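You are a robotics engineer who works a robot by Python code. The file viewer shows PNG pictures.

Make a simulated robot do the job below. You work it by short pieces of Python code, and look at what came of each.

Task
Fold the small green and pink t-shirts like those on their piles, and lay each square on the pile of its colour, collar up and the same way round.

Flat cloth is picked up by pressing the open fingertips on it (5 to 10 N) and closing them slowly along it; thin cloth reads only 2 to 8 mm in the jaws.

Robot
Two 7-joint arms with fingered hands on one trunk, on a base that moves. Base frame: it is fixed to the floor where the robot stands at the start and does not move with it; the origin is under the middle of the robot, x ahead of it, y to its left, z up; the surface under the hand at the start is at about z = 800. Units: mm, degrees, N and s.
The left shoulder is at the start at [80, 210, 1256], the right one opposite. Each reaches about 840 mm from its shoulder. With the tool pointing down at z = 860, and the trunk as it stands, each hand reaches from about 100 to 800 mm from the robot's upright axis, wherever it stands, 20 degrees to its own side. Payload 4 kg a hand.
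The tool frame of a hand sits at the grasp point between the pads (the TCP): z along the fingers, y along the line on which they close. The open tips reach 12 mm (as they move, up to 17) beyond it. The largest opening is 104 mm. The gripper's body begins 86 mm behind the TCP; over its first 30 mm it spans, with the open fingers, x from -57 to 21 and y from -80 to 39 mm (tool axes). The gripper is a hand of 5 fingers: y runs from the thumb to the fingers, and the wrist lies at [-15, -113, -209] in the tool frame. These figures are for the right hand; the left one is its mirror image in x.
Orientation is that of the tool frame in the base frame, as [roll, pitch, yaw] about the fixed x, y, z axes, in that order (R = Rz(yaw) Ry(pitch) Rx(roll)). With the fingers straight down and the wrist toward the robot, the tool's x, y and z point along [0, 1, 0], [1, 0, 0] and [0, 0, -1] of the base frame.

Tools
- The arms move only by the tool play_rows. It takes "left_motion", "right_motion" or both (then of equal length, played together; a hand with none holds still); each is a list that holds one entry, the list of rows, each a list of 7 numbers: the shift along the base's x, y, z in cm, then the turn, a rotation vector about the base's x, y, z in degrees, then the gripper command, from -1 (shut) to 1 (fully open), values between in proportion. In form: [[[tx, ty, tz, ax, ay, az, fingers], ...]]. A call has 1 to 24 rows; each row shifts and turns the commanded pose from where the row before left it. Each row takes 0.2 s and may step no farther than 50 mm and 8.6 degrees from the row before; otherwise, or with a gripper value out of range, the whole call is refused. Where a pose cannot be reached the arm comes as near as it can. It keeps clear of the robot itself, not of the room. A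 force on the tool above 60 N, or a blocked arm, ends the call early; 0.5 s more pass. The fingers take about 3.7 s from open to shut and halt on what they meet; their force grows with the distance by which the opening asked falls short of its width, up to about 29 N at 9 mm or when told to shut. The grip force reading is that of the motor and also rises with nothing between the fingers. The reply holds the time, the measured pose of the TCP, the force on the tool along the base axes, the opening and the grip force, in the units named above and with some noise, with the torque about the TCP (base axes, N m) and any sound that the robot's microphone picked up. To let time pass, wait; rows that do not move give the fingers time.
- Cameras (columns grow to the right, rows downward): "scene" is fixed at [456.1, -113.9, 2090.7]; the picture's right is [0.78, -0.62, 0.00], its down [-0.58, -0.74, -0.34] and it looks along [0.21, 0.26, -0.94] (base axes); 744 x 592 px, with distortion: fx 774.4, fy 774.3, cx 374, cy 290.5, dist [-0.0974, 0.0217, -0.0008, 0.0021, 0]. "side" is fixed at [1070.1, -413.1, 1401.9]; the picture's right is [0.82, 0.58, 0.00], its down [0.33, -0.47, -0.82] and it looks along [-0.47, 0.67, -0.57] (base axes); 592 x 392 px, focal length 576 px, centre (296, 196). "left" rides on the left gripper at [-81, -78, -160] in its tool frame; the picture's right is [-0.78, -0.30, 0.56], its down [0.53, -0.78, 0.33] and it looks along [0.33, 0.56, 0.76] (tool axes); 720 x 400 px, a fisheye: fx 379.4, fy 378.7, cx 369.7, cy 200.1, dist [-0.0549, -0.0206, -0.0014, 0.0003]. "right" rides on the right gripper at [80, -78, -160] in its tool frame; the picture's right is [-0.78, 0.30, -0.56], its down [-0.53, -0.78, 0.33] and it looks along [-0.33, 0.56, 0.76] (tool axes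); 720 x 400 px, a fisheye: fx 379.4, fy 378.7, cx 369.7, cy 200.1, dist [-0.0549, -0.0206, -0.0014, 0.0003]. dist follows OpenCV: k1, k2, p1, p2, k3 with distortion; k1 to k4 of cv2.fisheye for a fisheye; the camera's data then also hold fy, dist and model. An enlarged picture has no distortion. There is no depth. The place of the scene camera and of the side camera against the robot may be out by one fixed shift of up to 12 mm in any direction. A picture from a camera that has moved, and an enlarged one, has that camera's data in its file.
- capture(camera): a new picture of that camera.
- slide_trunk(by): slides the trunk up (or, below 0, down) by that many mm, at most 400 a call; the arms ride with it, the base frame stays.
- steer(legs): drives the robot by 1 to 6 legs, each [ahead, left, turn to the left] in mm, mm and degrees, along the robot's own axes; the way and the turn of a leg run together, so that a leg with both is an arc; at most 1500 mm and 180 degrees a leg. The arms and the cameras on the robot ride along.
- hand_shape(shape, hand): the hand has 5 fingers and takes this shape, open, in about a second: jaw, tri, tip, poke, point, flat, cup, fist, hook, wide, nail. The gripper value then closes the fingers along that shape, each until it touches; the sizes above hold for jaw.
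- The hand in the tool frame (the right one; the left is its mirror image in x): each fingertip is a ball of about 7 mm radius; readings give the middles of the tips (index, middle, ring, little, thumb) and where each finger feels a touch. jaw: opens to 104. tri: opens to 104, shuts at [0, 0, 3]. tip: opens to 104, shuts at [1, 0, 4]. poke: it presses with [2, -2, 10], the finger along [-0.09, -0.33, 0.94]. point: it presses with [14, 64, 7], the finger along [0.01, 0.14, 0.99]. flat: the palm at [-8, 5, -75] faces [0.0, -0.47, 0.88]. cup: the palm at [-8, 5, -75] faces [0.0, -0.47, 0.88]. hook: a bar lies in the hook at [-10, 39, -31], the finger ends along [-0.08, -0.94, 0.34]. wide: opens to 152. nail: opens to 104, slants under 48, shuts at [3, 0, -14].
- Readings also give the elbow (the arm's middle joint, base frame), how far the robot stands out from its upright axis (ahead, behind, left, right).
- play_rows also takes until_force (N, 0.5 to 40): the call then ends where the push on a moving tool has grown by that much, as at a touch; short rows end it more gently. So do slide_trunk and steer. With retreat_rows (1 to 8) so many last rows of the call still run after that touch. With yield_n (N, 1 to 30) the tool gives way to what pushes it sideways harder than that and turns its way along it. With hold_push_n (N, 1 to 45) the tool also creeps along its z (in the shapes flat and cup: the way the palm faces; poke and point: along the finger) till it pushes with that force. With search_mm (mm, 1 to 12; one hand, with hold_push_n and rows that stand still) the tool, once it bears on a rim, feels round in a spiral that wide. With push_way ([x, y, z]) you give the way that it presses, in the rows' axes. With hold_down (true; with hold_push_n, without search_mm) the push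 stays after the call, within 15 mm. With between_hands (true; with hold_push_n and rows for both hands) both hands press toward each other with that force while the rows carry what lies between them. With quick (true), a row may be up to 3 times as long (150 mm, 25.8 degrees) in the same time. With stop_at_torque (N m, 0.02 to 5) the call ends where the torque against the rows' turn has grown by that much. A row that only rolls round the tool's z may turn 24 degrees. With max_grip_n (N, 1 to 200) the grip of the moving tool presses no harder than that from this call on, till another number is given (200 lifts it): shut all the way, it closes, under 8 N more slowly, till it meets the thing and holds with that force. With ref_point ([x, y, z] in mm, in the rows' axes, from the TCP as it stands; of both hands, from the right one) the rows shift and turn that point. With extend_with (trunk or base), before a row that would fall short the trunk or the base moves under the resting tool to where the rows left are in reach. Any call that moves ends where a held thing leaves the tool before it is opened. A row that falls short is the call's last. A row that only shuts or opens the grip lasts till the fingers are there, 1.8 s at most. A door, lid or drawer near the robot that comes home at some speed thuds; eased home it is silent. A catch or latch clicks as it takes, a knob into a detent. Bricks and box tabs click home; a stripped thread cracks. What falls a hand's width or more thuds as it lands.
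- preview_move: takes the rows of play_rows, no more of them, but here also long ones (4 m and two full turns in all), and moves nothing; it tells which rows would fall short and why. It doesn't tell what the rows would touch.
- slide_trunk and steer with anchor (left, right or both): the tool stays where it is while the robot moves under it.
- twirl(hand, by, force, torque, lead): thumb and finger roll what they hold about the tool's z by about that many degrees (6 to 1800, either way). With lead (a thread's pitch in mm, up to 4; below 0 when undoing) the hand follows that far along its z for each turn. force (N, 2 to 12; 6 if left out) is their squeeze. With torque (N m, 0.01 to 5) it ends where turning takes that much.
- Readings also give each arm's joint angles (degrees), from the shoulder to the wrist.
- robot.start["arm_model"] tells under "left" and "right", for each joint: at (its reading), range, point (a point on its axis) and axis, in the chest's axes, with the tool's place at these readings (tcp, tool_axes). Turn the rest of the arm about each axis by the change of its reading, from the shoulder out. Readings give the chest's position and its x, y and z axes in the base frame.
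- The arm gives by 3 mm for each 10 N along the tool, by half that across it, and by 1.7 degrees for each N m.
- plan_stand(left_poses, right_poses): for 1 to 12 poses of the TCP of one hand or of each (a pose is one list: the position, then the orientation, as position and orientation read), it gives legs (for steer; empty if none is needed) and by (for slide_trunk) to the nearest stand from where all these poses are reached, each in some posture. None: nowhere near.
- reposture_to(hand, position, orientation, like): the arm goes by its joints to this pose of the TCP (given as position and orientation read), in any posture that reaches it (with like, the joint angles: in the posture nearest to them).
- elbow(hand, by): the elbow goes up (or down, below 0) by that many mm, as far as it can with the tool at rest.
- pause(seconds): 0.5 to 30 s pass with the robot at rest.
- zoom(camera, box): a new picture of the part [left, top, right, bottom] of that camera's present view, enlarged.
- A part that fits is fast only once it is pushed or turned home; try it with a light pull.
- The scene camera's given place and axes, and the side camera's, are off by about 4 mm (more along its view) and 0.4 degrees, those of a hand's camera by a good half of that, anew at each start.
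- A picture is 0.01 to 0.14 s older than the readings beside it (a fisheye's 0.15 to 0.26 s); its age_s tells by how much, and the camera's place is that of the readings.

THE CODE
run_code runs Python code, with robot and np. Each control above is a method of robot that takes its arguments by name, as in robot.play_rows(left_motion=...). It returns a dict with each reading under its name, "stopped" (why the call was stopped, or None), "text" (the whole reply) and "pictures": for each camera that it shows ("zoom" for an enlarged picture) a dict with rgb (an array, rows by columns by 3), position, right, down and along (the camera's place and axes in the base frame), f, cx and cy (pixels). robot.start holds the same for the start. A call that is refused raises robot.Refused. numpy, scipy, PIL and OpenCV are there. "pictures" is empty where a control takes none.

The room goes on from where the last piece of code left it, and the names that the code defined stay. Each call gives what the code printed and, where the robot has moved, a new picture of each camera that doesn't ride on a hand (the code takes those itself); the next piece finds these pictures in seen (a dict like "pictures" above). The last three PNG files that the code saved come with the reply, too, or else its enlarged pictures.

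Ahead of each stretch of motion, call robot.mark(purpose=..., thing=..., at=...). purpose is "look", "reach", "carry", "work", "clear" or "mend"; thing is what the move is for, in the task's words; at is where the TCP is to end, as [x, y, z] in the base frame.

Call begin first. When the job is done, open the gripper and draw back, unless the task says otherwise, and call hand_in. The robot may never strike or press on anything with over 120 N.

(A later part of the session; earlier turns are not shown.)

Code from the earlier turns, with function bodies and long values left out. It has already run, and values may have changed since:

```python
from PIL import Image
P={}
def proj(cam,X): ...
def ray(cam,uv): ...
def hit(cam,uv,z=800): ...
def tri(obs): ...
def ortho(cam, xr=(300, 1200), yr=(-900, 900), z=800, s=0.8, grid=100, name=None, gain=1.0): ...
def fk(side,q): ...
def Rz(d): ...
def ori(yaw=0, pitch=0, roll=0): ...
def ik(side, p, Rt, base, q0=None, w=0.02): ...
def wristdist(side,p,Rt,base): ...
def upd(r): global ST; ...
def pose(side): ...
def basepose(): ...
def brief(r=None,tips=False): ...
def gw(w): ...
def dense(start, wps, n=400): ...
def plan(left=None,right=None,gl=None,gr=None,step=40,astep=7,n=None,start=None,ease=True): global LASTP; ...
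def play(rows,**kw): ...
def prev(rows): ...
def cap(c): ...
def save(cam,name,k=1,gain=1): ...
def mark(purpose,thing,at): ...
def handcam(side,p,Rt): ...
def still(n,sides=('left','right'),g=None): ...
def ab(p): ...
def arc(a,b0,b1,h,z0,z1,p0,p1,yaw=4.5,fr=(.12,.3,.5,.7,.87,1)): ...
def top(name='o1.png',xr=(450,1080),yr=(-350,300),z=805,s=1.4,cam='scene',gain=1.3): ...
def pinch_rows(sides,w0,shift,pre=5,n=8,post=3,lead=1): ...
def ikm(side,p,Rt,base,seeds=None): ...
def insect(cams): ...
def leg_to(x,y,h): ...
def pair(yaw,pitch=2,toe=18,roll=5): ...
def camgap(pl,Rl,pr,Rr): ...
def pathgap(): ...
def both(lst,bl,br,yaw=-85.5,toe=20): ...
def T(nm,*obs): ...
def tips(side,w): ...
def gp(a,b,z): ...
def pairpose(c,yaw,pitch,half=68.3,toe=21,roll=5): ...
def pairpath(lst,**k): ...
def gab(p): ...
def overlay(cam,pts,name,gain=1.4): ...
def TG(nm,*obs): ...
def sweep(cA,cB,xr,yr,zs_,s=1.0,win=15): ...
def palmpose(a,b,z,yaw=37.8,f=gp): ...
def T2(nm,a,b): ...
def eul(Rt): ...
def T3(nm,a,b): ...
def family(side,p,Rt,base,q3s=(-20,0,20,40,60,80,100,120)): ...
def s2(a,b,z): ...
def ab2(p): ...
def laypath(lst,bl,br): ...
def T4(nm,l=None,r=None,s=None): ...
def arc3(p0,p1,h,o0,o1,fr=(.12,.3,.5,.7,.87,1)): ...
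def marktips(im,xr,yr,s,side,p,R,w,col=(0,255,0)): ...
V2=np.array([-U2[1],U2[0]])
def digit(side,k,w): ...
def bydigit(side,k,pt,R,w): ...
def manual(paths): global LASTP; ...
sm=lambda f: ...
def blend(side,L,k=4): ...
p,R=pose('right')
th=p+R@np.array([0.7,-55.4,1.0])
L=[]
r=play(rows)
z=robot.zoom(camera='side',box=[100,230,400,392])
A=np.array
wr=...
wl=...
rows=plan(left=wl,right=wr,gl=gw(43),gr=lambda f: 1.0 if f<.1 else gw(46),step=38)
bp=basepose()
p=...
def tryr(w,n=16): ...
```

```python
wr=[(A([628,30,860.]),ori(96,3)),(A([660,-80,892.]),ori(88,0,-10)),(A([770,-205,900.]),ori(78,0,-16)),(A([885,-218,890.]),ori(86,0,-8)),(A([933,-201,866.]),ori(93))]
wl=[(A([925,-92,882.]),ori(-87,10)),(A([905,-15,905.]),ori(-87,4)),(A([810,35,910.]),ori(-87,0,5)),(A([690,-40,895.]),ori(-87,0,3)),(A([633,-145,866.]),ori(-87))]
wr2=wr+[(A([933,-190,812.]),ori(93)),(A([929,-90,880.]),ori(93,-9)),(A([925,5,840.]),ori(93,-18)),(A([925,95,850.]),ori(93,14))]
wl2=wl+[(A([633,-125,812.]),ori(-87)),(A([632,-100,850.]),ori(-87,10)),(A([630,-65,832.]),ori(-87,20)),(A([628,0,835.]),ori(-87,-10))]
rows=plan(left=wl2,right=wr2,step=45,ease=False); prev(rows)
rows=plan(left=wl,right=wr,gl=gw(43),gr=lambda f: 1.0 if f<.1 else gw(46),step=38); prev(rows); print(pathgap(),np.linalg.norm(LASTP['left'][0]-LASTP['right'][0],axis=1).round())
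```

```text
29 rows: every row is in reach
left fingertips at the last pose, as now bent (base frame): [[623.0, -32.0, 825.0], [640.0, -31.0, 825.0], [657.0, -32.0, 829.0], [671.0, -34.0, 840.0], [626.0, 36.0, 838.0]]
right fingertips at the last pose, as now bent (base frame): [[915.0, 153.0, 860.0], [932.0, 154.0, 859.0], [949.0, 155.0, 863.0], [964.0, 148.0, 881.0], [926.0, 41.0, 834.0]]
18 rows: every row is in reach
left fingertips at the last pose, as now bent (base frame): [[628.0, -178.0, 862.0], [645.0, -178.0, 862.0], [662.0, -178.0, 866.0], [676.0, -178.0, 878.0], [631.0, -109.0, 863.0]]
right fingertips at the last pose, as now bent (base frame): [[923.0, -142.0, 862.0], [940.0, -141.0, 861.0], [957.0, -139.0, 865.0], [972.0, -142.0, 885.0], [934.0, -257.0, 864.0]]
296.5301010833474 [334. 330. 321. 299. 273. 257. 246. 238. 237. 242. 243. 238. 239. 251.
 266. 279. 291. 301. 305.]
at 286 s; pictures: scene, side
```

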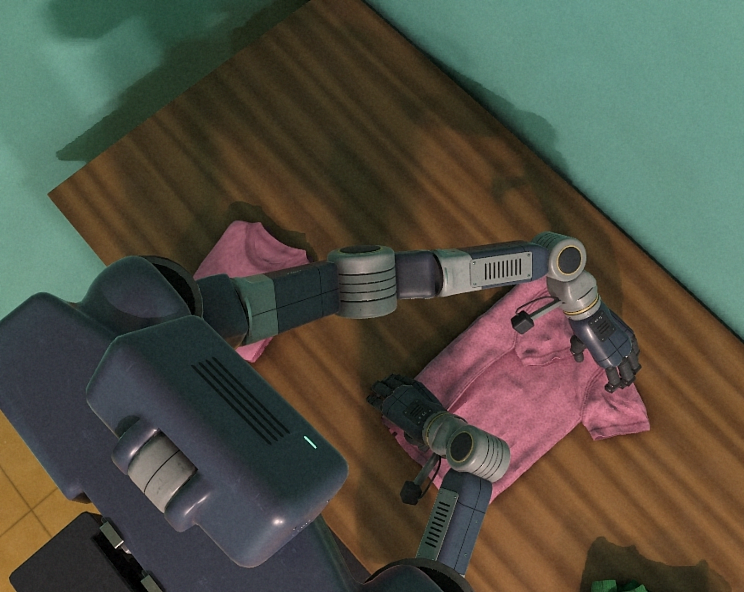

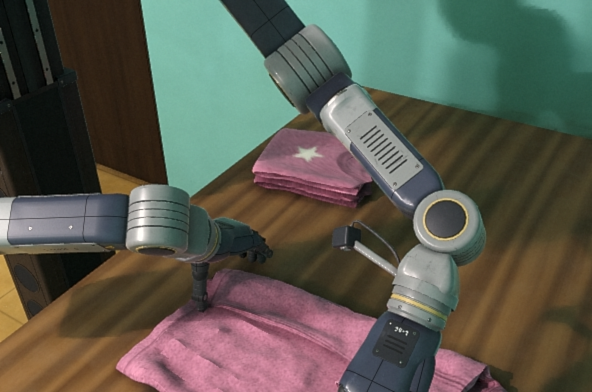

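```python
mark('reach','pink t-shirt: right cuff and hem corner',[933,-201,866])
r=play(rows); brief(r,True)
for c in ('left','right','scene'): cap(c)
xr,yr=(820,1060),(-290,-50)
im=ortho(P['right'],xr,yr,804,3.4,50,None,1.7)
marktips(im,xr,yr,3.4,'right',np.array([933,-201,820.]),ori(93),46); Image.fromarray(im).save('r.png')
xr,yr=(560,780),(-230,0)
im=ortho(P['left'],xr,yr,804,3.4,50,None,1.3)
marktips(im,xr,yr,3.4,'left',A([633,-145,820.]),ori(-87),43); Image.fromarray(im).save('l.png')
top('t.png',(550,1100),(-300,300),806,1.8)
```

```text
left [633.4, -144.6, 866.1] [-179.8, -0.3, 2.7] F [-2.8, 0.2, 1.0] w 43.2 g 0.1 el [557.0, 246.0, 993.0]
    [[-6.0, 27.8, 4.2], [11.3, 29.2, 3.7], [28.4, 28.8, 0.1], [42.2, 30.9, -12.4], [0.5, -29.2, 2.3]] [-5.6, 29.2, -66.8, 91.9, 37.1, -67.1, -16.6]
right [932.5, -201.4, 865.1] [179.6, 0.0, -176.8] F [0.0, -1.3, 0.1] w 45.1 g 0.1 el [683.0, -179.0, 1071.0]
    [[6.0, 30.2, 3.7], [-10.7, 30.3, 4.5], [-27.5, 30.4, -0.4], [-41.1, 33.2, -11.8], [0.6, -30.4, 3.0]] [5.1, 54.2, 39.2, 40.2, 2.8, -104.6, -114.5]
t 291.3 base (353.1, 15.4, 3.8, 1258.8)
at 291 s; pictures: scene, side, r.png, l.png, t.png
```

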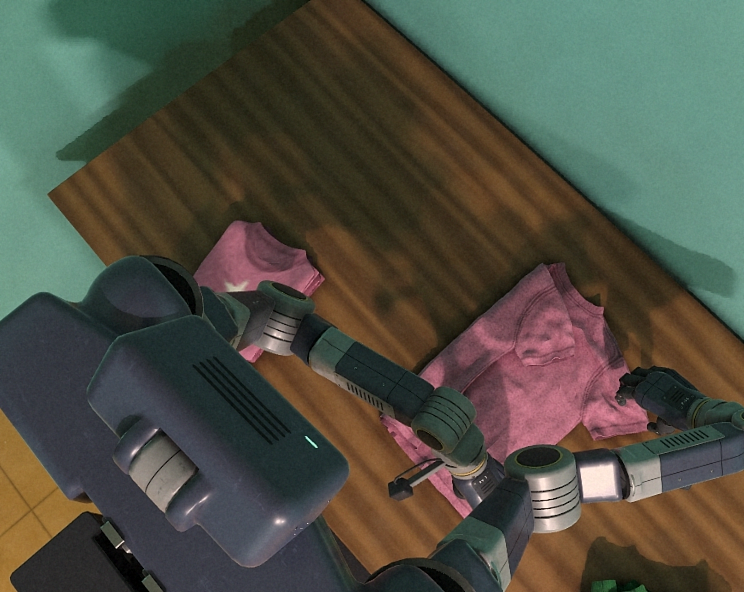

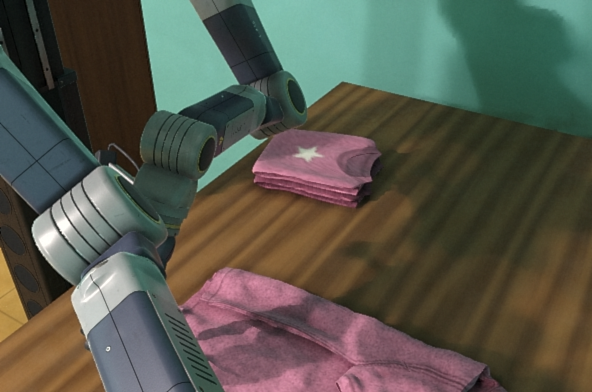

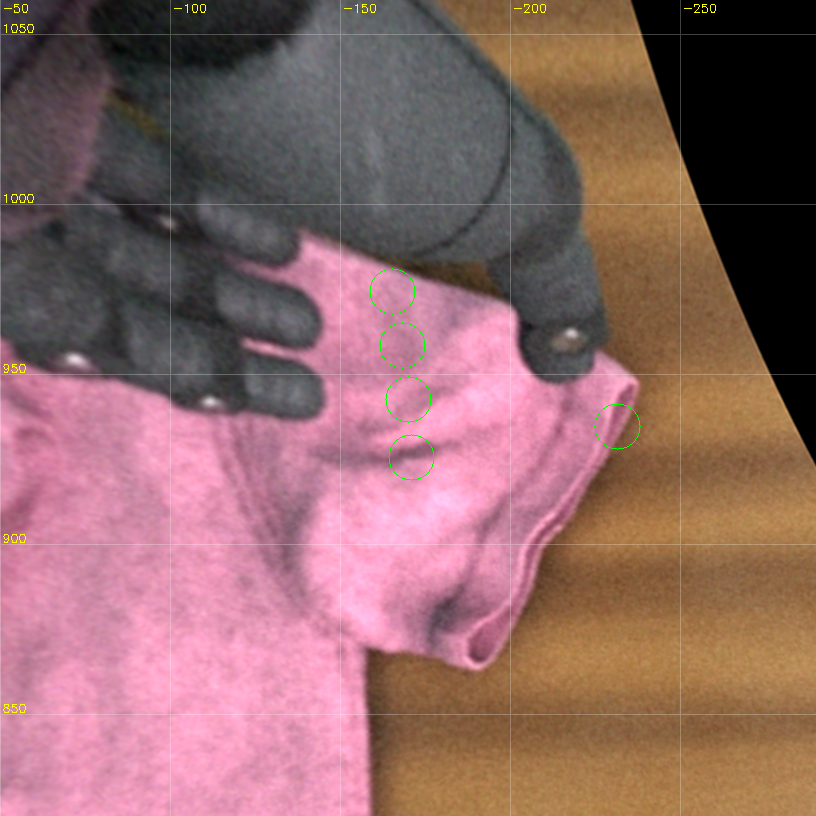

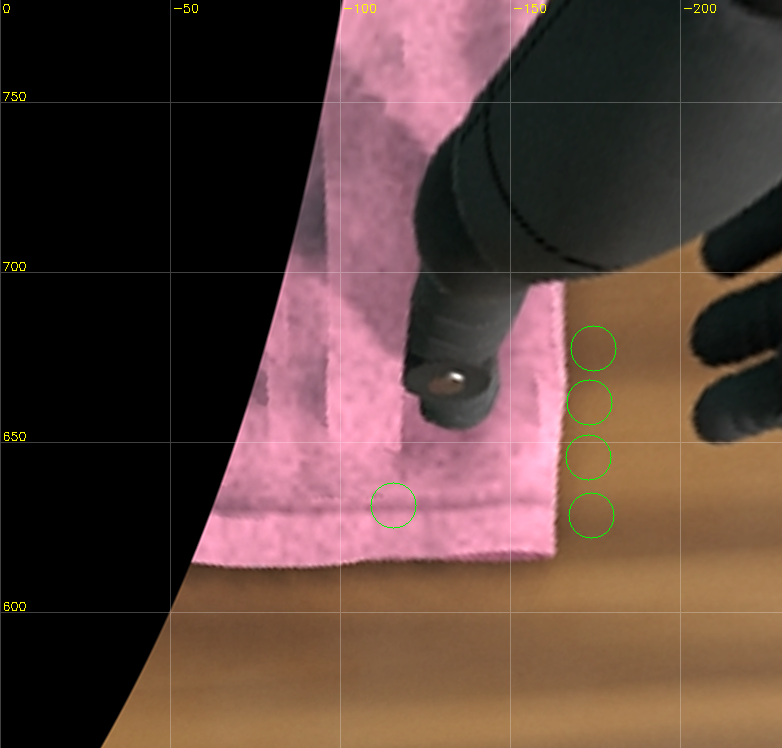

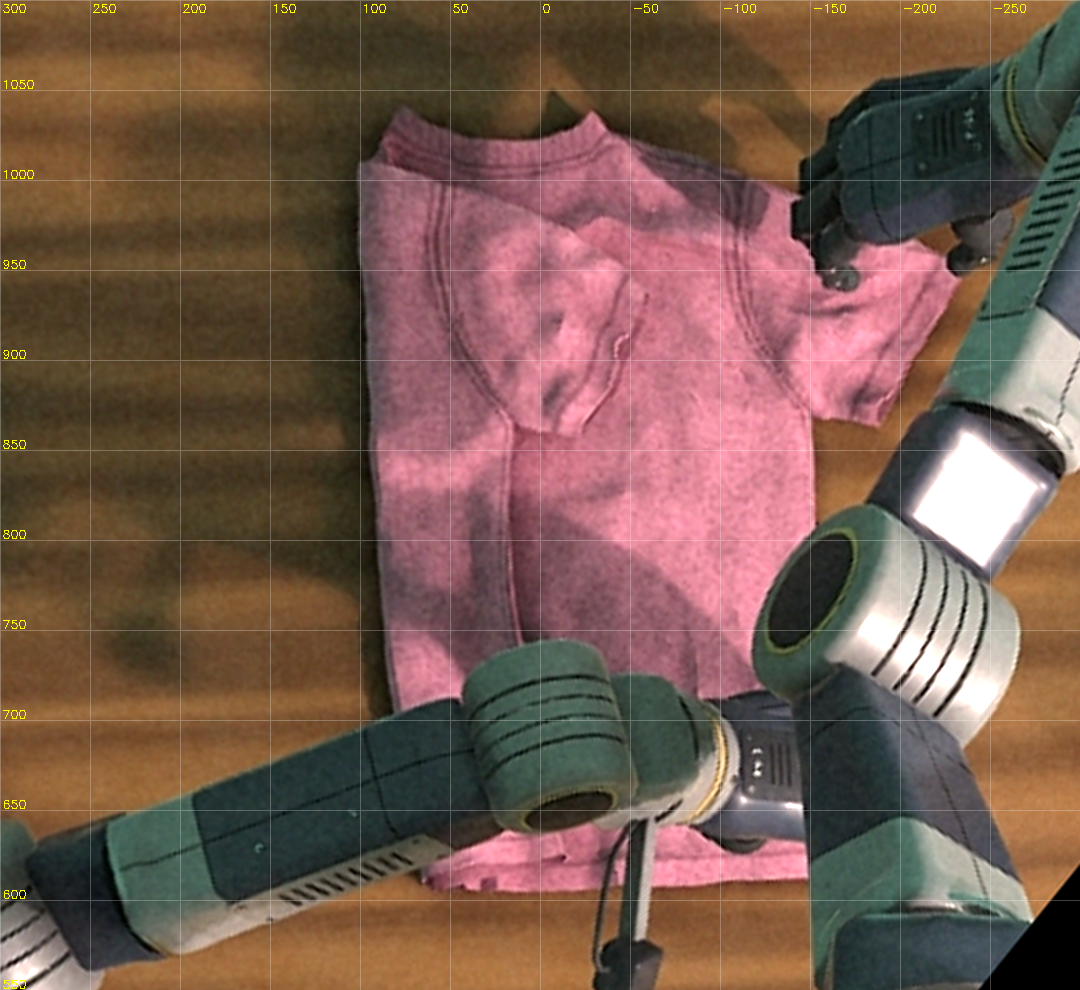

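```python
pl=A([634,-147.5,820.]); pr=A([934,-202,821.])
mark('reach','pink t-shirt: right cuff and hem corner',pr)
rows=plan(left=[(pl,ori(-87))],right=[(pr,ori(93))],step=20); prev(rows)
r=play(rows); brief(r)
sh=np.array([*V2,0])
mark('work','pinch the pink t-shirt',pr+22*sh)
r=play(pinch_rows(['left','right'],{'left':43,'right':46},{'left':24*sh,'right':22*sh},pre=6,n=9),hold_push_n=7,max_grip_n=17); brief(r,True)
for c in ('left','right','scene'): cap(c)
save(P['left'],'l.png',1.5,1.2); save(P['right'],'r.png',1.5,1.7); top('t.png',(550,1100),(-300,300),806,1.8)
print(ab2(pose('left')[0]),ab2(pose('right')[0]))
```

```text
4 rows: every row is in reach
left fingertips at the last pose, as now bent (base frame): [[629.0, -175.0, 816.0], [646.0, -175.0, 816.0], [663.0, -174.0, 820.0], [677.0, -176.0, 832.0], [632.0, -118.0, 817.0]]
right fingertips at the last pose, as now bent (base frame): [[926.0, -172.0, 817.0], [943.0, -171.0, 817.0], [960.0, -169.0, 821.0], [974.0, -166.0, 833.0], [936.0, -231.0, 818.0]]
left [633.6, -146.7, 819.3] [179.9, 0.2, 3.2] F [-1.2, 0.1, 1.0] w 43.2 g 0.1 el [539.0, 248.0, 985.0]
right [934.7, -201.9, 820.9] [179.9, 0.3, -177.3] F [1.1, 0.0, 2.0] w 45.1 g 0.1 el [680.0, -189.0, 1067.0]
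t 292.9 base (353.1, 15.4, 3.8, 1258.8)
left [631.8, -123.9, 811.8] [179.4, 0.3, 3.2] F [-2.2, -2.1, 7.8] w 9.1 g 16.8 el [512.0, 261.0, 975.0]
    [[-5.8, 13.9, 3.1], [10.8, 10.3, 1.6], [27.8, 7.6, 1.0], [43.1, 8.5, -12.5], [-0.7, -0.1, -0.8]] [2.6, 20.3, -69.6, 88.0, 35.4, -60.8, -27.1]
right [933.8, -180.0, 812.1] [179.8, 0.5, -177.3] F [-0.9, -3.3, 6.4] w 9.4 g 17.0 el [676.0, -178.0, 1062.0]
    [[6.3, 11.0, 2.7], [-10.2, 9.2, 3.3], [-27.8, 6.5, 0.2], [-42.5, 8.8, -11.5], [1.6, -2.0, 0.2]] [5.1, 52.1, 38.7, 32.3, 3.8, -94.4, -115.6]
t 297.0 base (353.1, 15.5, 3.8, 1258.8)
[  19.8 -116.8] [ 318.7 -187.6]
at 297 s; pictures: scene, side, l.png, r.png, t.png
```

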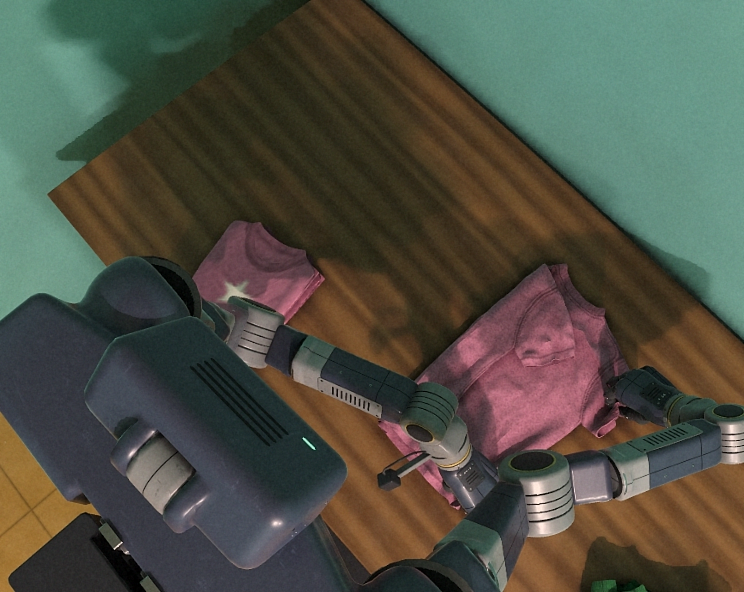

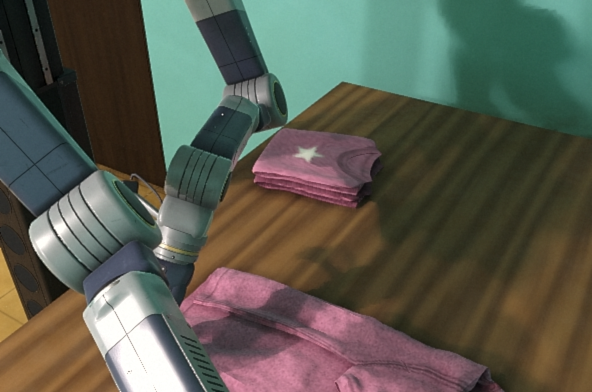

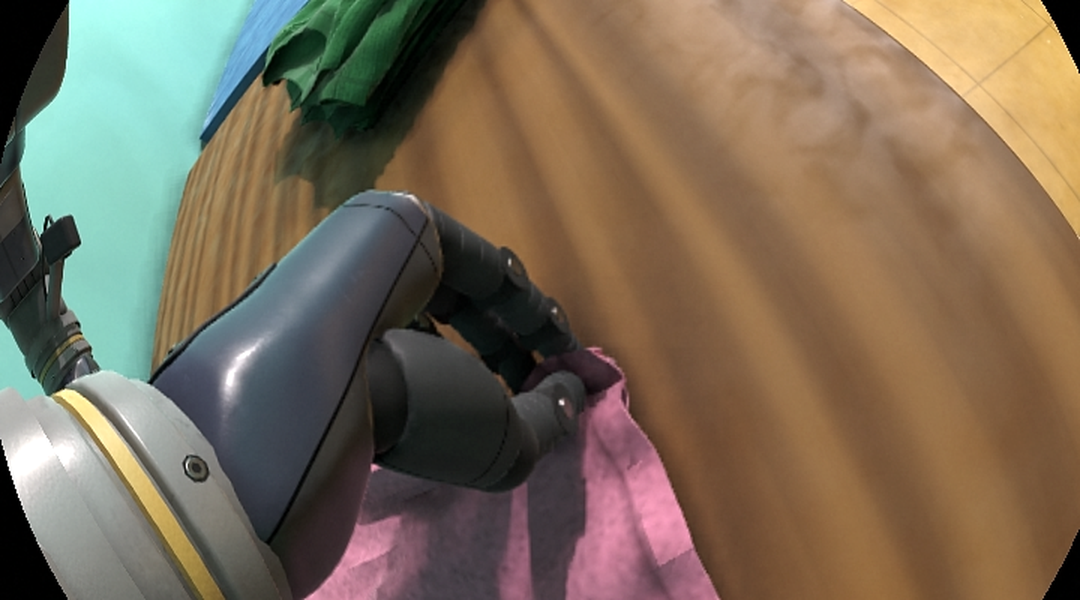

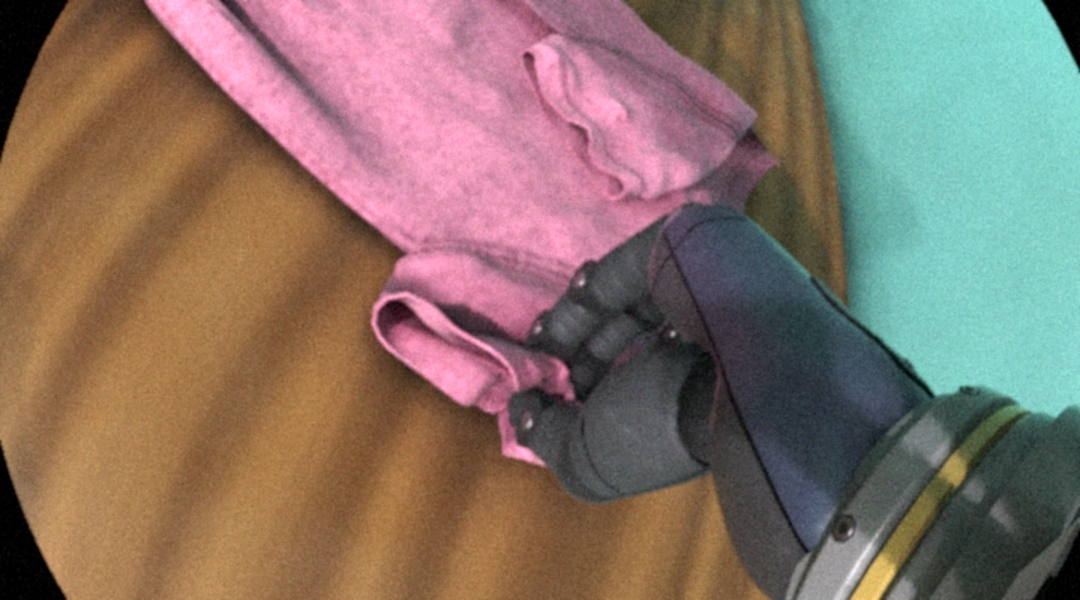

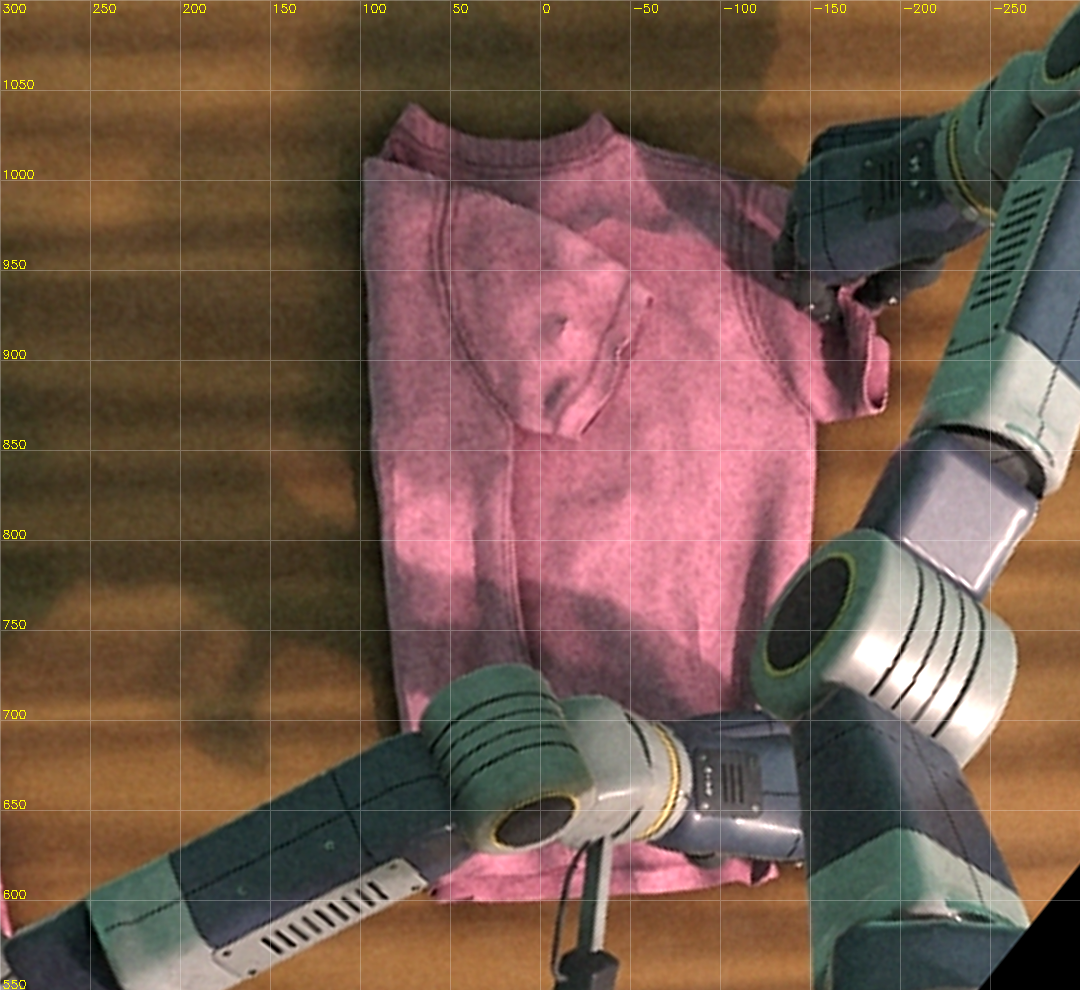

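```python
O2=np.array([606.3,-10.5])
pl0,pr0=pose('left')[0],pose('right')[0]
print(ab2(pl0),ab2(pr0))
pl1=s2(18,-64,833); pr1=s2(320,-6,848)
wl=arc3(pl0,pl1,28,(-87,0,0),(-87,20,0)); wr=arc3(pr0,pr1,60,(93,0,0),(93,-18,0))
rows=plan(left=wl,right=wr,step=20); prev(rows); print(pathgap())
mark('work','fold the right side of the pink t-shirt over its back',pr1)
r=play(rows); brief(r,True)
for c in ('left','right','side','scene'): cap(c)
save(P['left'],'l.png',1.5,1.2); save(P['right'],'r.png',1.5,1.7); top('t.png',(550,1100),(-300,300),806,1.8)
```

```text
[  19.9 -114.5] [ 318.8 -185.3]
14 rows: every row is in reach
left fingertips at the last pose, as now bent (base frame): [[623.0, -87.0, 831.0], [639.0, -82.0, 832.0], [656.0, -79.0, 832.0], [671.0, -74.0, 844.0], [627.0, -72.0, 831.0]]
right fingertips at the last pose, as now bent (base frame): [[919.0, 9.0, 837.0], [935.0, 8.0, 838.0], [953.0, 8.0, 841.0], [968.0, 14.0, 852.0], [923.0, -4.0, 844.0]]
331.82549672585833
left [628.4, -71.6, 830.1] [160.6, 0.0, 2.9] F [-0.7, -0.3, -0.1] w 4.6 g 17.3 el [347.0, 197.0, 968.0]
    [[-6.9, 13.5, 4.5], [11.4, 9.1, 2.9], [26.7, 4.7, 1.1], [43.1, 5.7, -11.9], [-1.6, 0.0, -0.3]] [33.9, -12.7, -57.4, 97.4, 43.7, -72.4, -77.4]
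right [926.0, -1.0, 843.4] [-162.1, -0.2, -177.1] F [0.0, 2.0, 0.5] w 1.1 g 17.5 el [643.0, -75.0, 1059.0]
    [[5.7, 11.9, 5.7], [-10.8, 7.0, 3.1], [-27.7, 1.8, -0.2], [-42.1, 4.8, -11.9], [1.8, -2.0, 1.4]] [-23.3, 51.7, 30.6, 42.7, -4.5, -88.8, -85.7]
t 300.9 base (353.1, 15.4, 3.8, 1258.6)
at 301 s; pictures: scene, side, l.png, r.png, t.png
```

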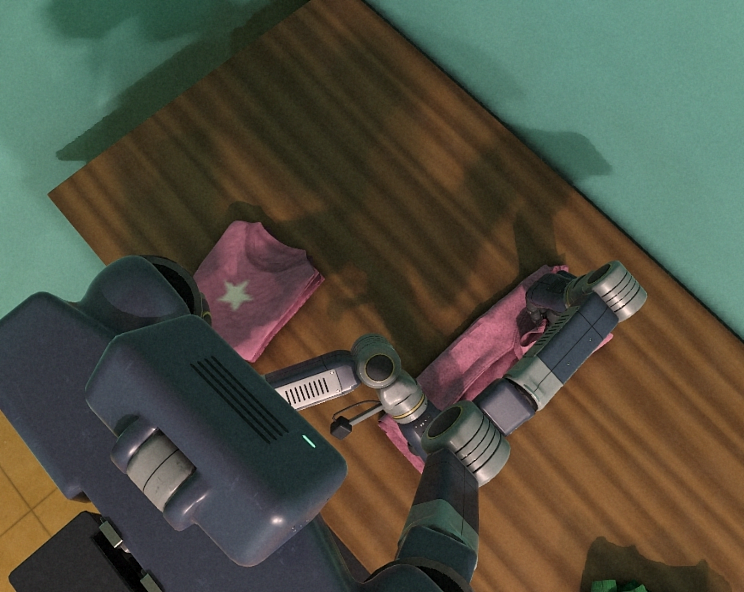

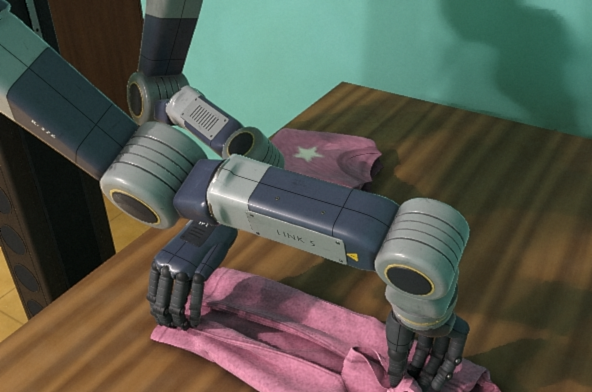

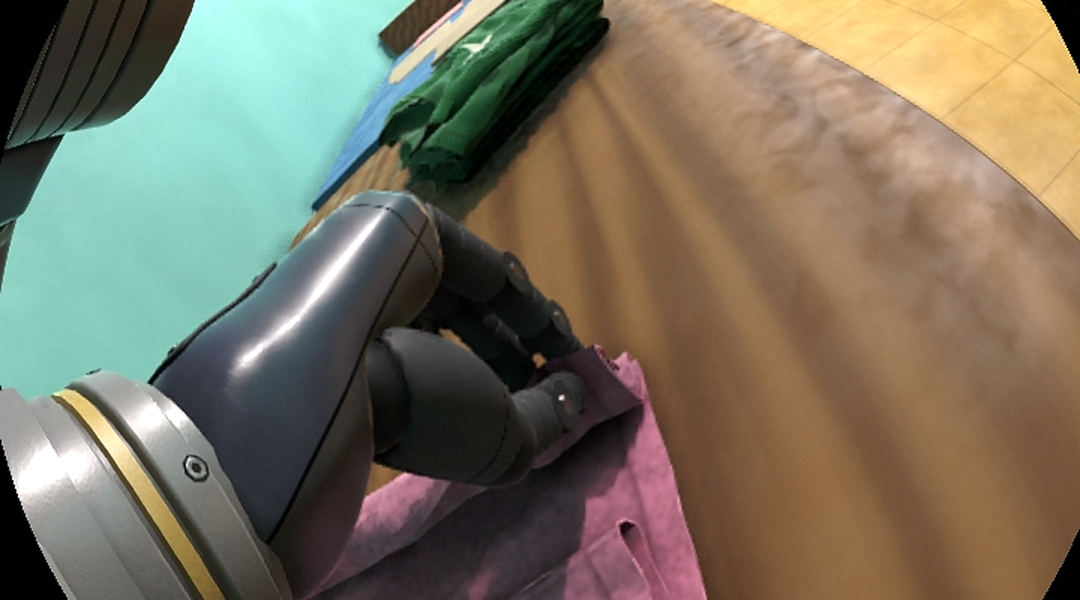

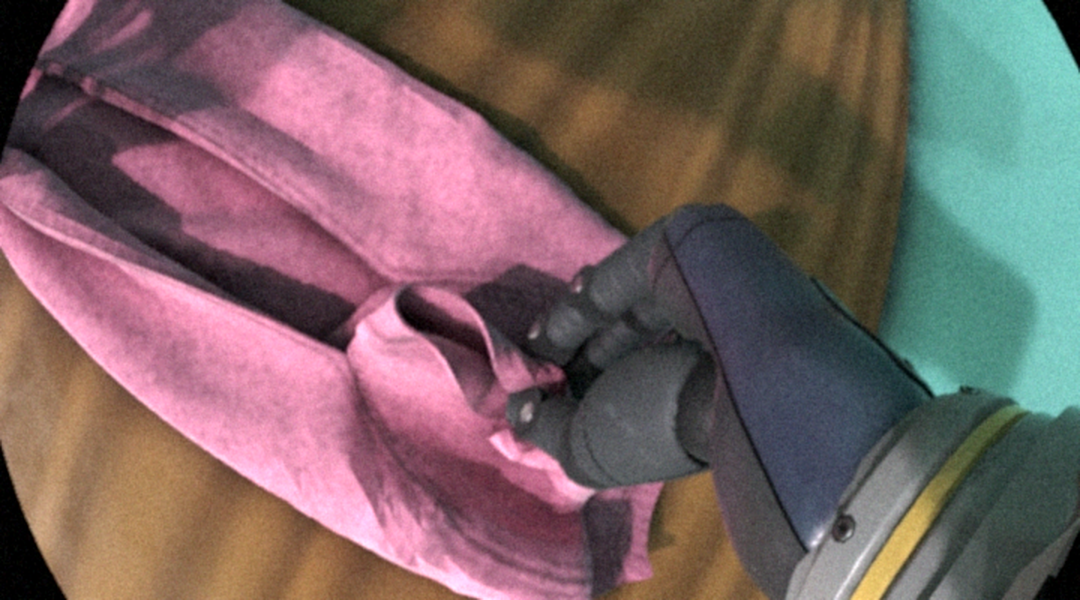

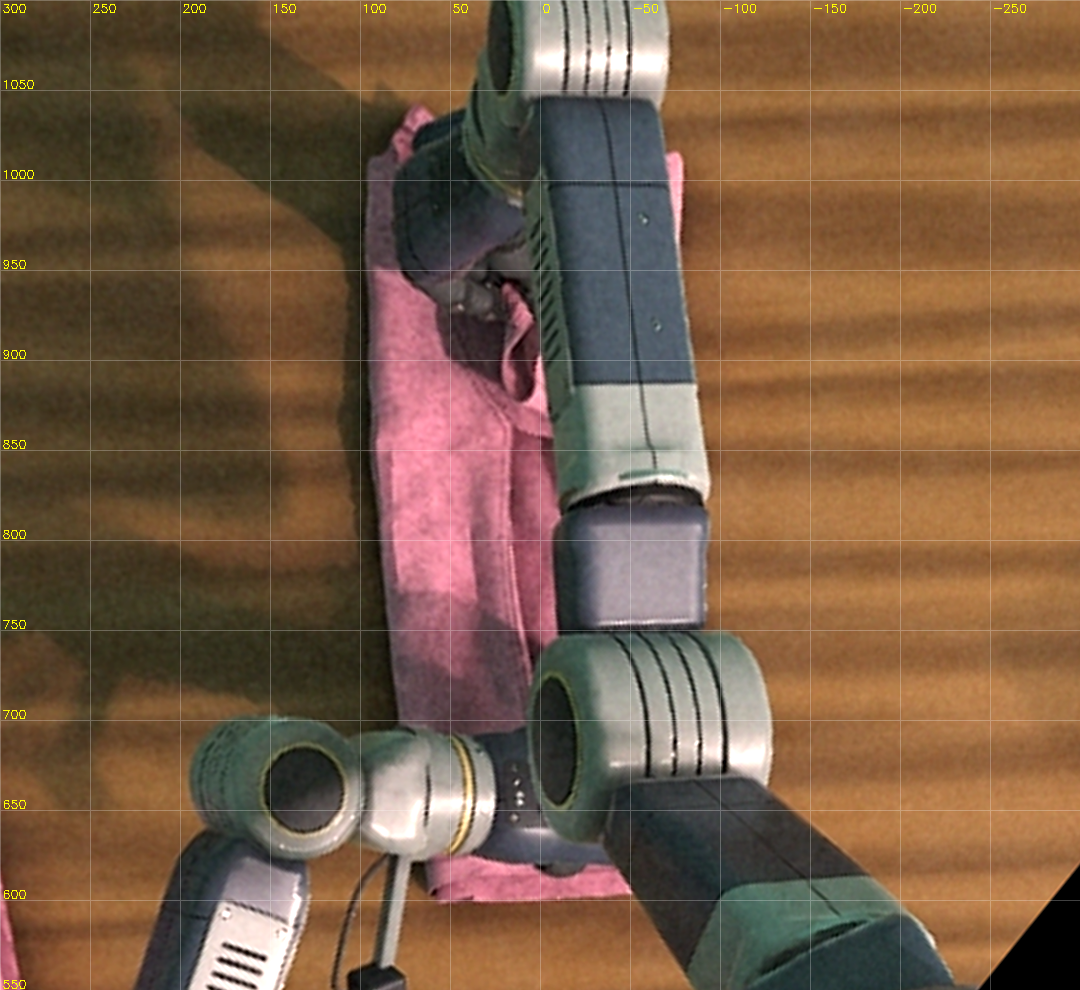

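```python
im=ortho(P['right'],(580,1060),(-140,130),808,2,20,None,1.5); Image.fromarray(im).save('r.png')
im=ortho(P['left'],(570,720),(-140,20),806,5,20,None,1.4); Image.fromarray(im).save('l.png')
z=robot.zoom(camera='side',box=[120,250,330,392]); Image.fromarray(z['pictures']['zoom']['rgb']).save('s.png')
```

```text
at 301 s; pictures: r.png, l.png, s.png
```

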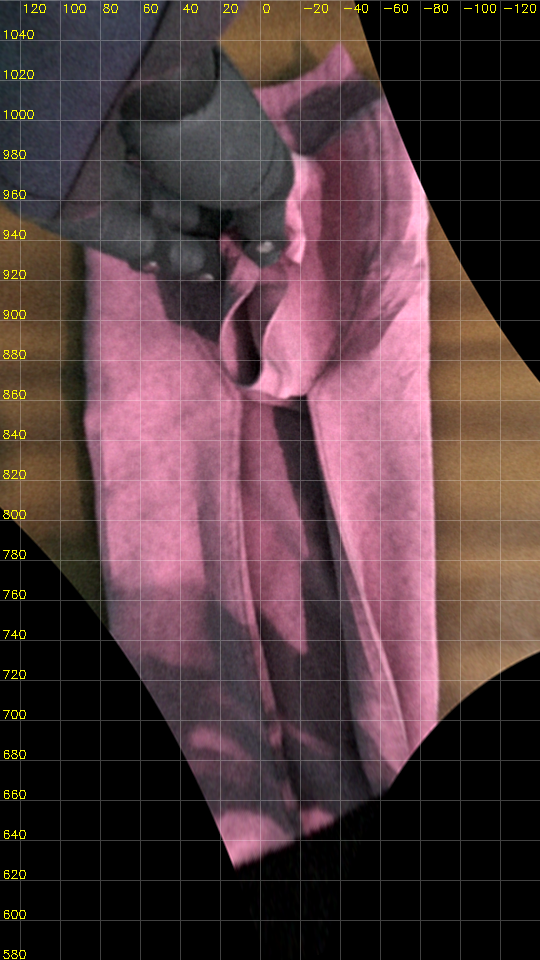

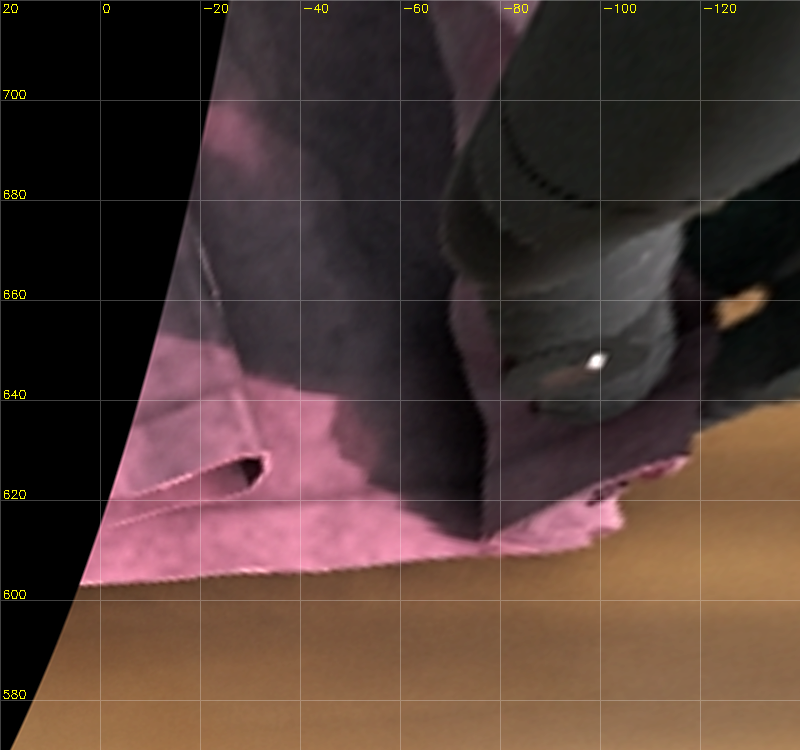

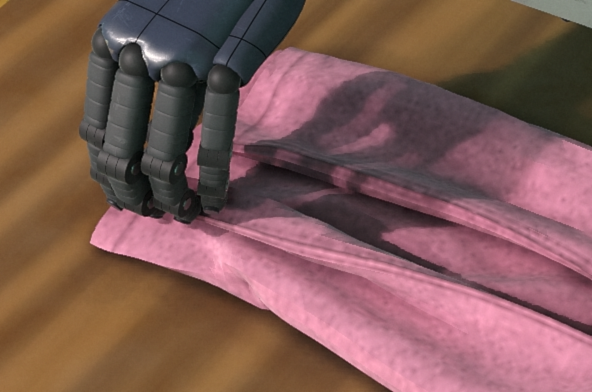

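```python
N=12; Ll=[];Lr=[]
f0=ab2([631,-84]); print(f0)
for i in range(N):
    f=(i+1)/N; e=sm(f)
    w=min(54,10+46*f*1.1); wreal=max(6,w-6)
    Lr.append((*bydigit('right','t',s2(318,-10+2*e,843-13*e),ori(93,-18+32*e),wreal if i<N-1 else w),gw(w)))
    w=min(38,12+60*f); wr_=min(38,max(6,w-9+9*f))
    g=sm(min(1,f*1.6)); m=sm(max(0,(f-.1)/.9))
    Ll.append((*bydigit('left','f',s2(f0[0],f0[1]+48*m,831-5.5*g),ori(-87,20-32*g),wr_),gw(w)))
rows=manual({'left':blend('left',Ll),'right':blend('right',Lr)}); prev(rows); print(pathgap())
print(np.round(rows['left_motion'][0],2))
```

```text
[ 21.1 -74.6]
12 rows: every row is in reach
left fingertips at the last pose, as now bent (base frame): [[619.0, -24.0, 827.0], [637.0, -19.0, 830.0], [652.0, -15.0, 833.0], [668.0, -18.0, 845.0], [622.0, -12.0, 835.0]]
right fingertips at the last pose, as now bent (base frame): [[915.0, 43.0, 840.0], [932.0, 38.0, 840.0], [950.0, 34.0, 842.0], [964.0, 35.0, 854.0], [920.0, 28.0, 840.0]]
315.25519387931604
[[-0.  -0.   0.   0.9  0.1  0.1 -0.7]
 [-0.   0.3 -0.   4.   0.2 -0.  -0.6]
 [-0.   0.6  0.   5.6  0.3  0.  -0.5]
 [-0.1  0.7  0.1  6.3  0.3 -0.  -0.4]
 [-0.   0.8  0.1  6.1  0.3  0.  -0.3]
 [-0.   0.7  0.1  5.   0.3 -0.  -0.3]
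 [-0.   0.7  0.1  2.9  0.1  0.  -0.3]
 [-0.   0.7  0.   0.4  0.   0.  -0.3]
 [-0.   0.6  0.   0.   0.   0.  -0.3]
 [-0.   0.5  0.   0.   0.   0.  -0.3]
 [-0.   0.3  0.   0.   0.   0.  -0.3]
 [-0.   0.1  0.   0.   0.   0.  -0.3]]
at 301 s; pictures: scene, side
```

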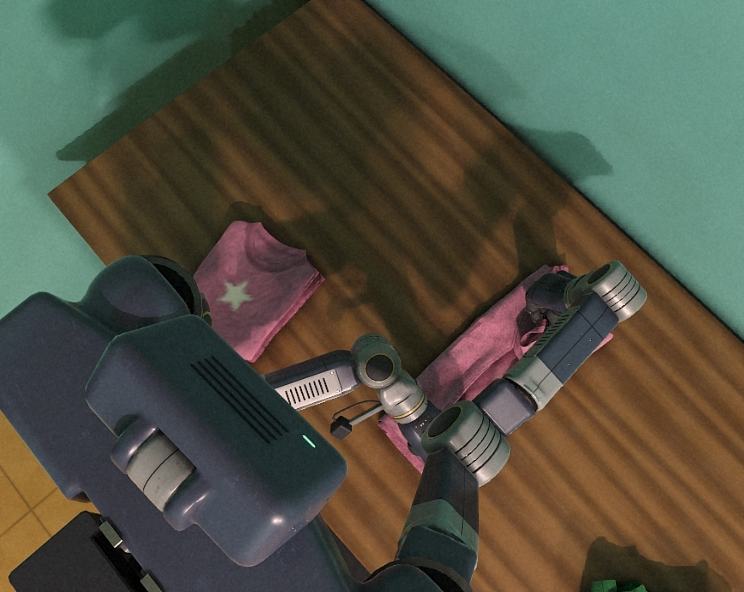

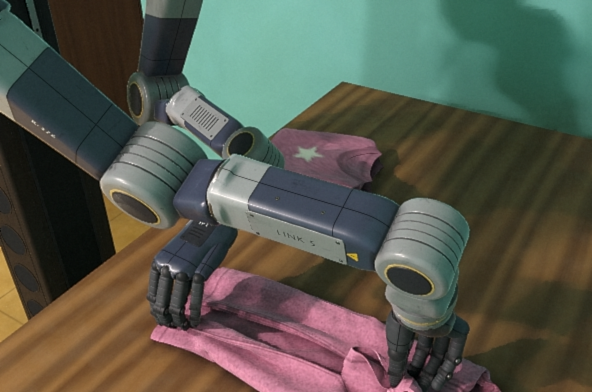

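```python
mark('work','let the right side of the pink t-shirt go and brush it flat',Ll[-1][0])
r=play(rows); brief(r,True)
for c in ('left','right','side','scene'): cap(c)
save(P['left'],'l.png',1.5,1.2); save(P['right'],'r.png',1.5,1.5)
z=robot.zoom(camera='side',box=[120,230,520,392]); Image.fromarray(z['pictures']['zoom']['rgb']).save('s.png')
```

```text
left [624.4, -12.0, 835.3] [-168.4, -0.1, 2.8] F [-0.4, -0.1, -0.4] w 35.7 g 0.1 el [449.0, 273.0, 962.0]
    [[-6.0, 26.3, 4.6], [10.9, 25.5, 4.4], [27.9, 27.0, 0.6], [41.6, 28.7, -12.0], [-0.7, -27.2, 3.2]] [26.2, 10.2, -76.5, 103.9, 25.7, -85.6, -36.9]
right [922.3, 29.9, 841.3] [166.4, -0.2, -176.5] F [0.5, -2.4, -0.9] w 52.6 g 0.0 el [648.0, -95.0, 1053.0]
    [[5.6, 34.1, 4.2], [-11.3, 34.2, 4.9], [-28.2, 33.7, -0.6], [-42.9, 35.6, -12.5], [0.2, -34.7, 2.8]] [-17.0, 49.6, 43.6, 38.3, 17.7, -89.8, -102.3]
t 303.7 base (353.1, 15.4, 3.8, 1258.1)
at 304 s; pictures: scene, side, l.png, r.png, s.png
```

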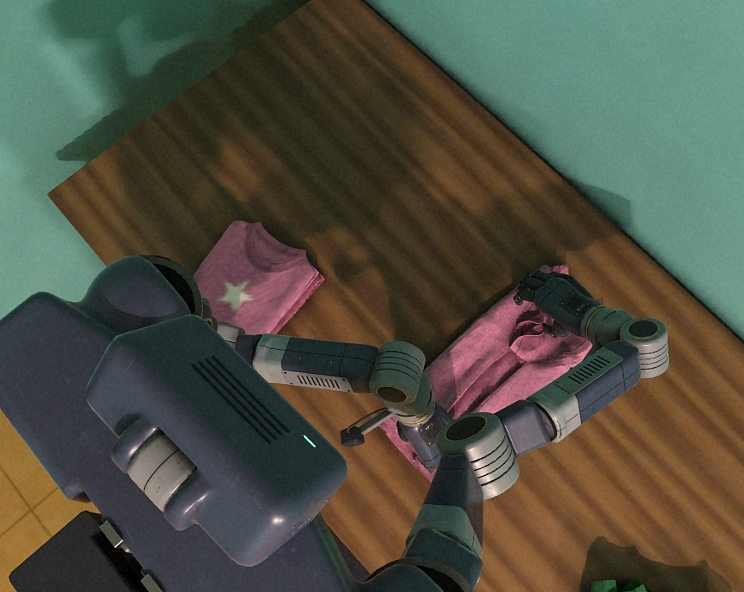

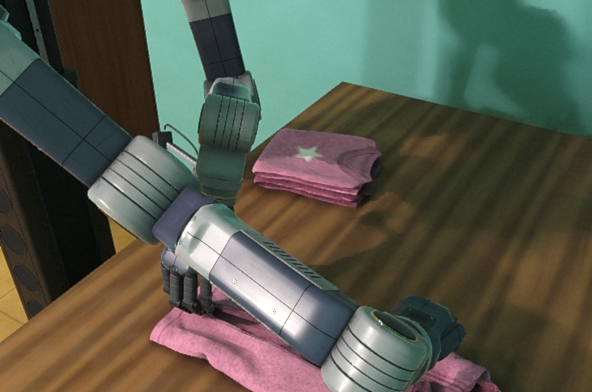

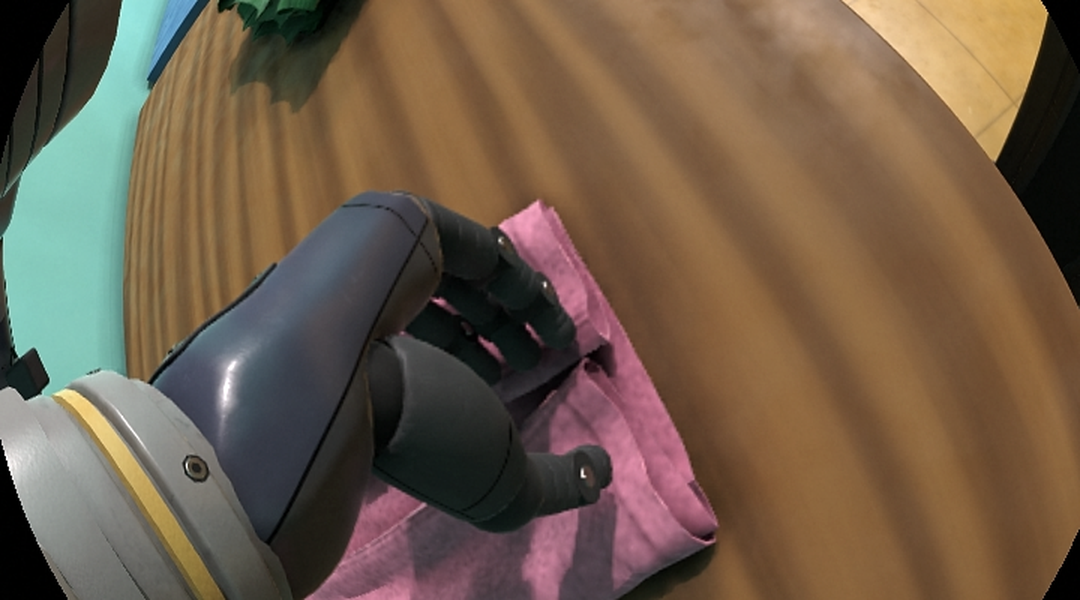

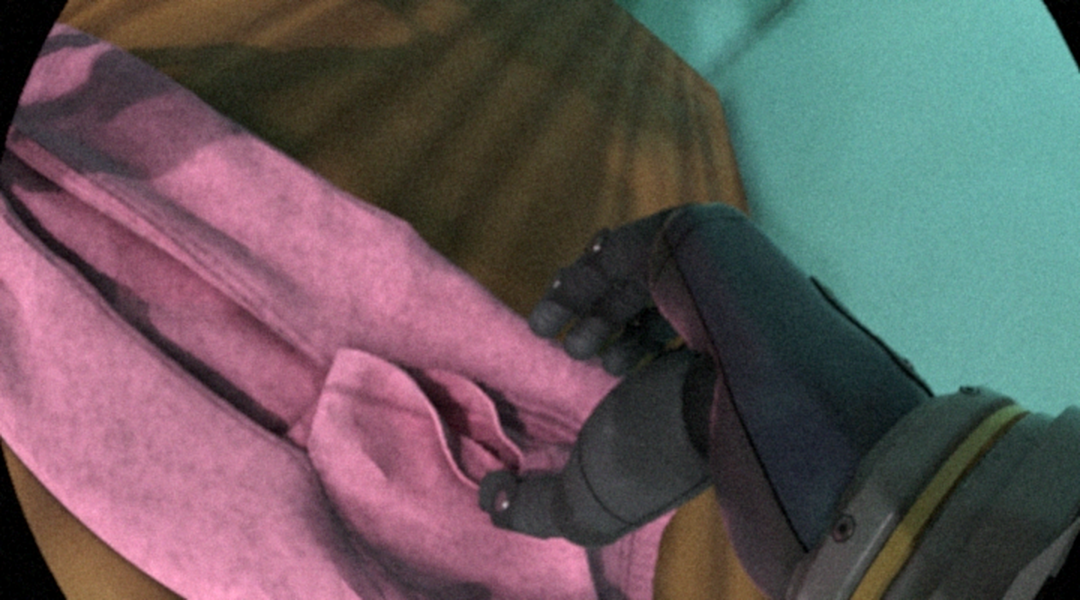

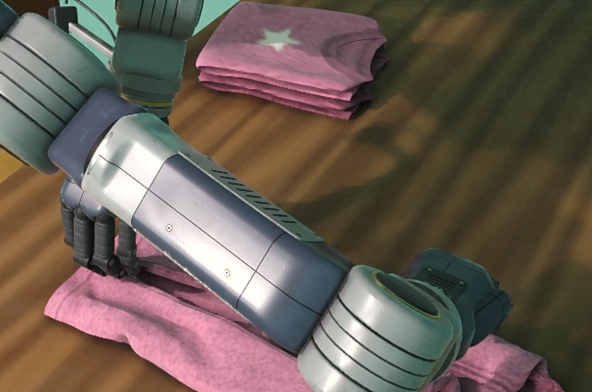

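```python
Rr=ori(93,14)
wr=[bydigit('right','t',s2(318,b,z),Rr,54) for b,z in((0,827),(25,826.5),(52,827),(70,832),(78,856))]
fl=ab2(pose('left')[0]+pose('left')[1]@digit('left','f',36)); print(fl)
wl=[bydigit('left','f',s2(fl[0],fl[1]+db,z),ori(-87,pt),38) for db,z,pt in((6,825.5,-12),(13,827,-11),(22,838,-8),(34,856,-3),(50,875,2))]
rows=plan(left=wl,right=wr,step=14); prev(rows)
mark('work','brush the right sleeve of the pink t-shirt flat',wr[-1][0])
r=play(rows); brief(r,True)
for c in ('left','right','side','scene'): cap(c)
save(P['left'],'l.png',1.5,1.2); save(P['right'],'r.png',1.5,1.5); top('t.png',(550,1100),(-300,300),808,1.8)
```

```text
[ 20.5 -26.4]
10 rows: every row is in reach
left fingertips at the last pose, as now bent (base frame): [[617.0, 14.0, 874.0], [634.0, 15.0, 874.0], [651.0, 15.0, 877.0], [665.0, 14.0, 890.0], [620.0, 67.0, 874.0]]
right fingertips at the last pose, as now bent (base frame): [[910.0, 150.0, 872.0], [927.0, 151.0, 872.0], [944.0, 151.0, 876.0], [959.0, 150.0, 888.0], [920.0, 83.0, 856.0]]
left [622.3, 40.4, 877.5] [178.3, 0.2, 3.2] F [-1.8, 0.2, 1.2] w 35.8 g 0.0 el [352.1, 182.0, 970.0]
    [[-6.0, 26.3, 4.6], [10.9, 25.5, 4.4], [27.9, 27.0, 0.6], [41.6, 28.7, -12.0], [-0.7, -27.2, 3.2]] [44.6, -13.5, -58.9, 116.1, 26.6, -99.3, -71.6]
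right [918.0, 116.0, 868.0] [166.1, 0.1, -177.1] F [0.2, -1.6, -1.5] w 52.6 g 0.1 el [639.0, -58.0, 1066.0]
    [[5.6, 34.1, 4.2], [-11.3, 34.2, 4.9], [-28.2, 33.7, -0.6], [-42.9, 35.6, -12.5], [0.2, -34.7, 2.8]] [-26.6, 52.6, 44.5, 38.4, 17.2, -83.9, -94.5]
t 306.3 base (353.1, 15.4, 3.8, 1258.8)
at 306 s; pictures: scene, side, l.png, r.png, t.png
```

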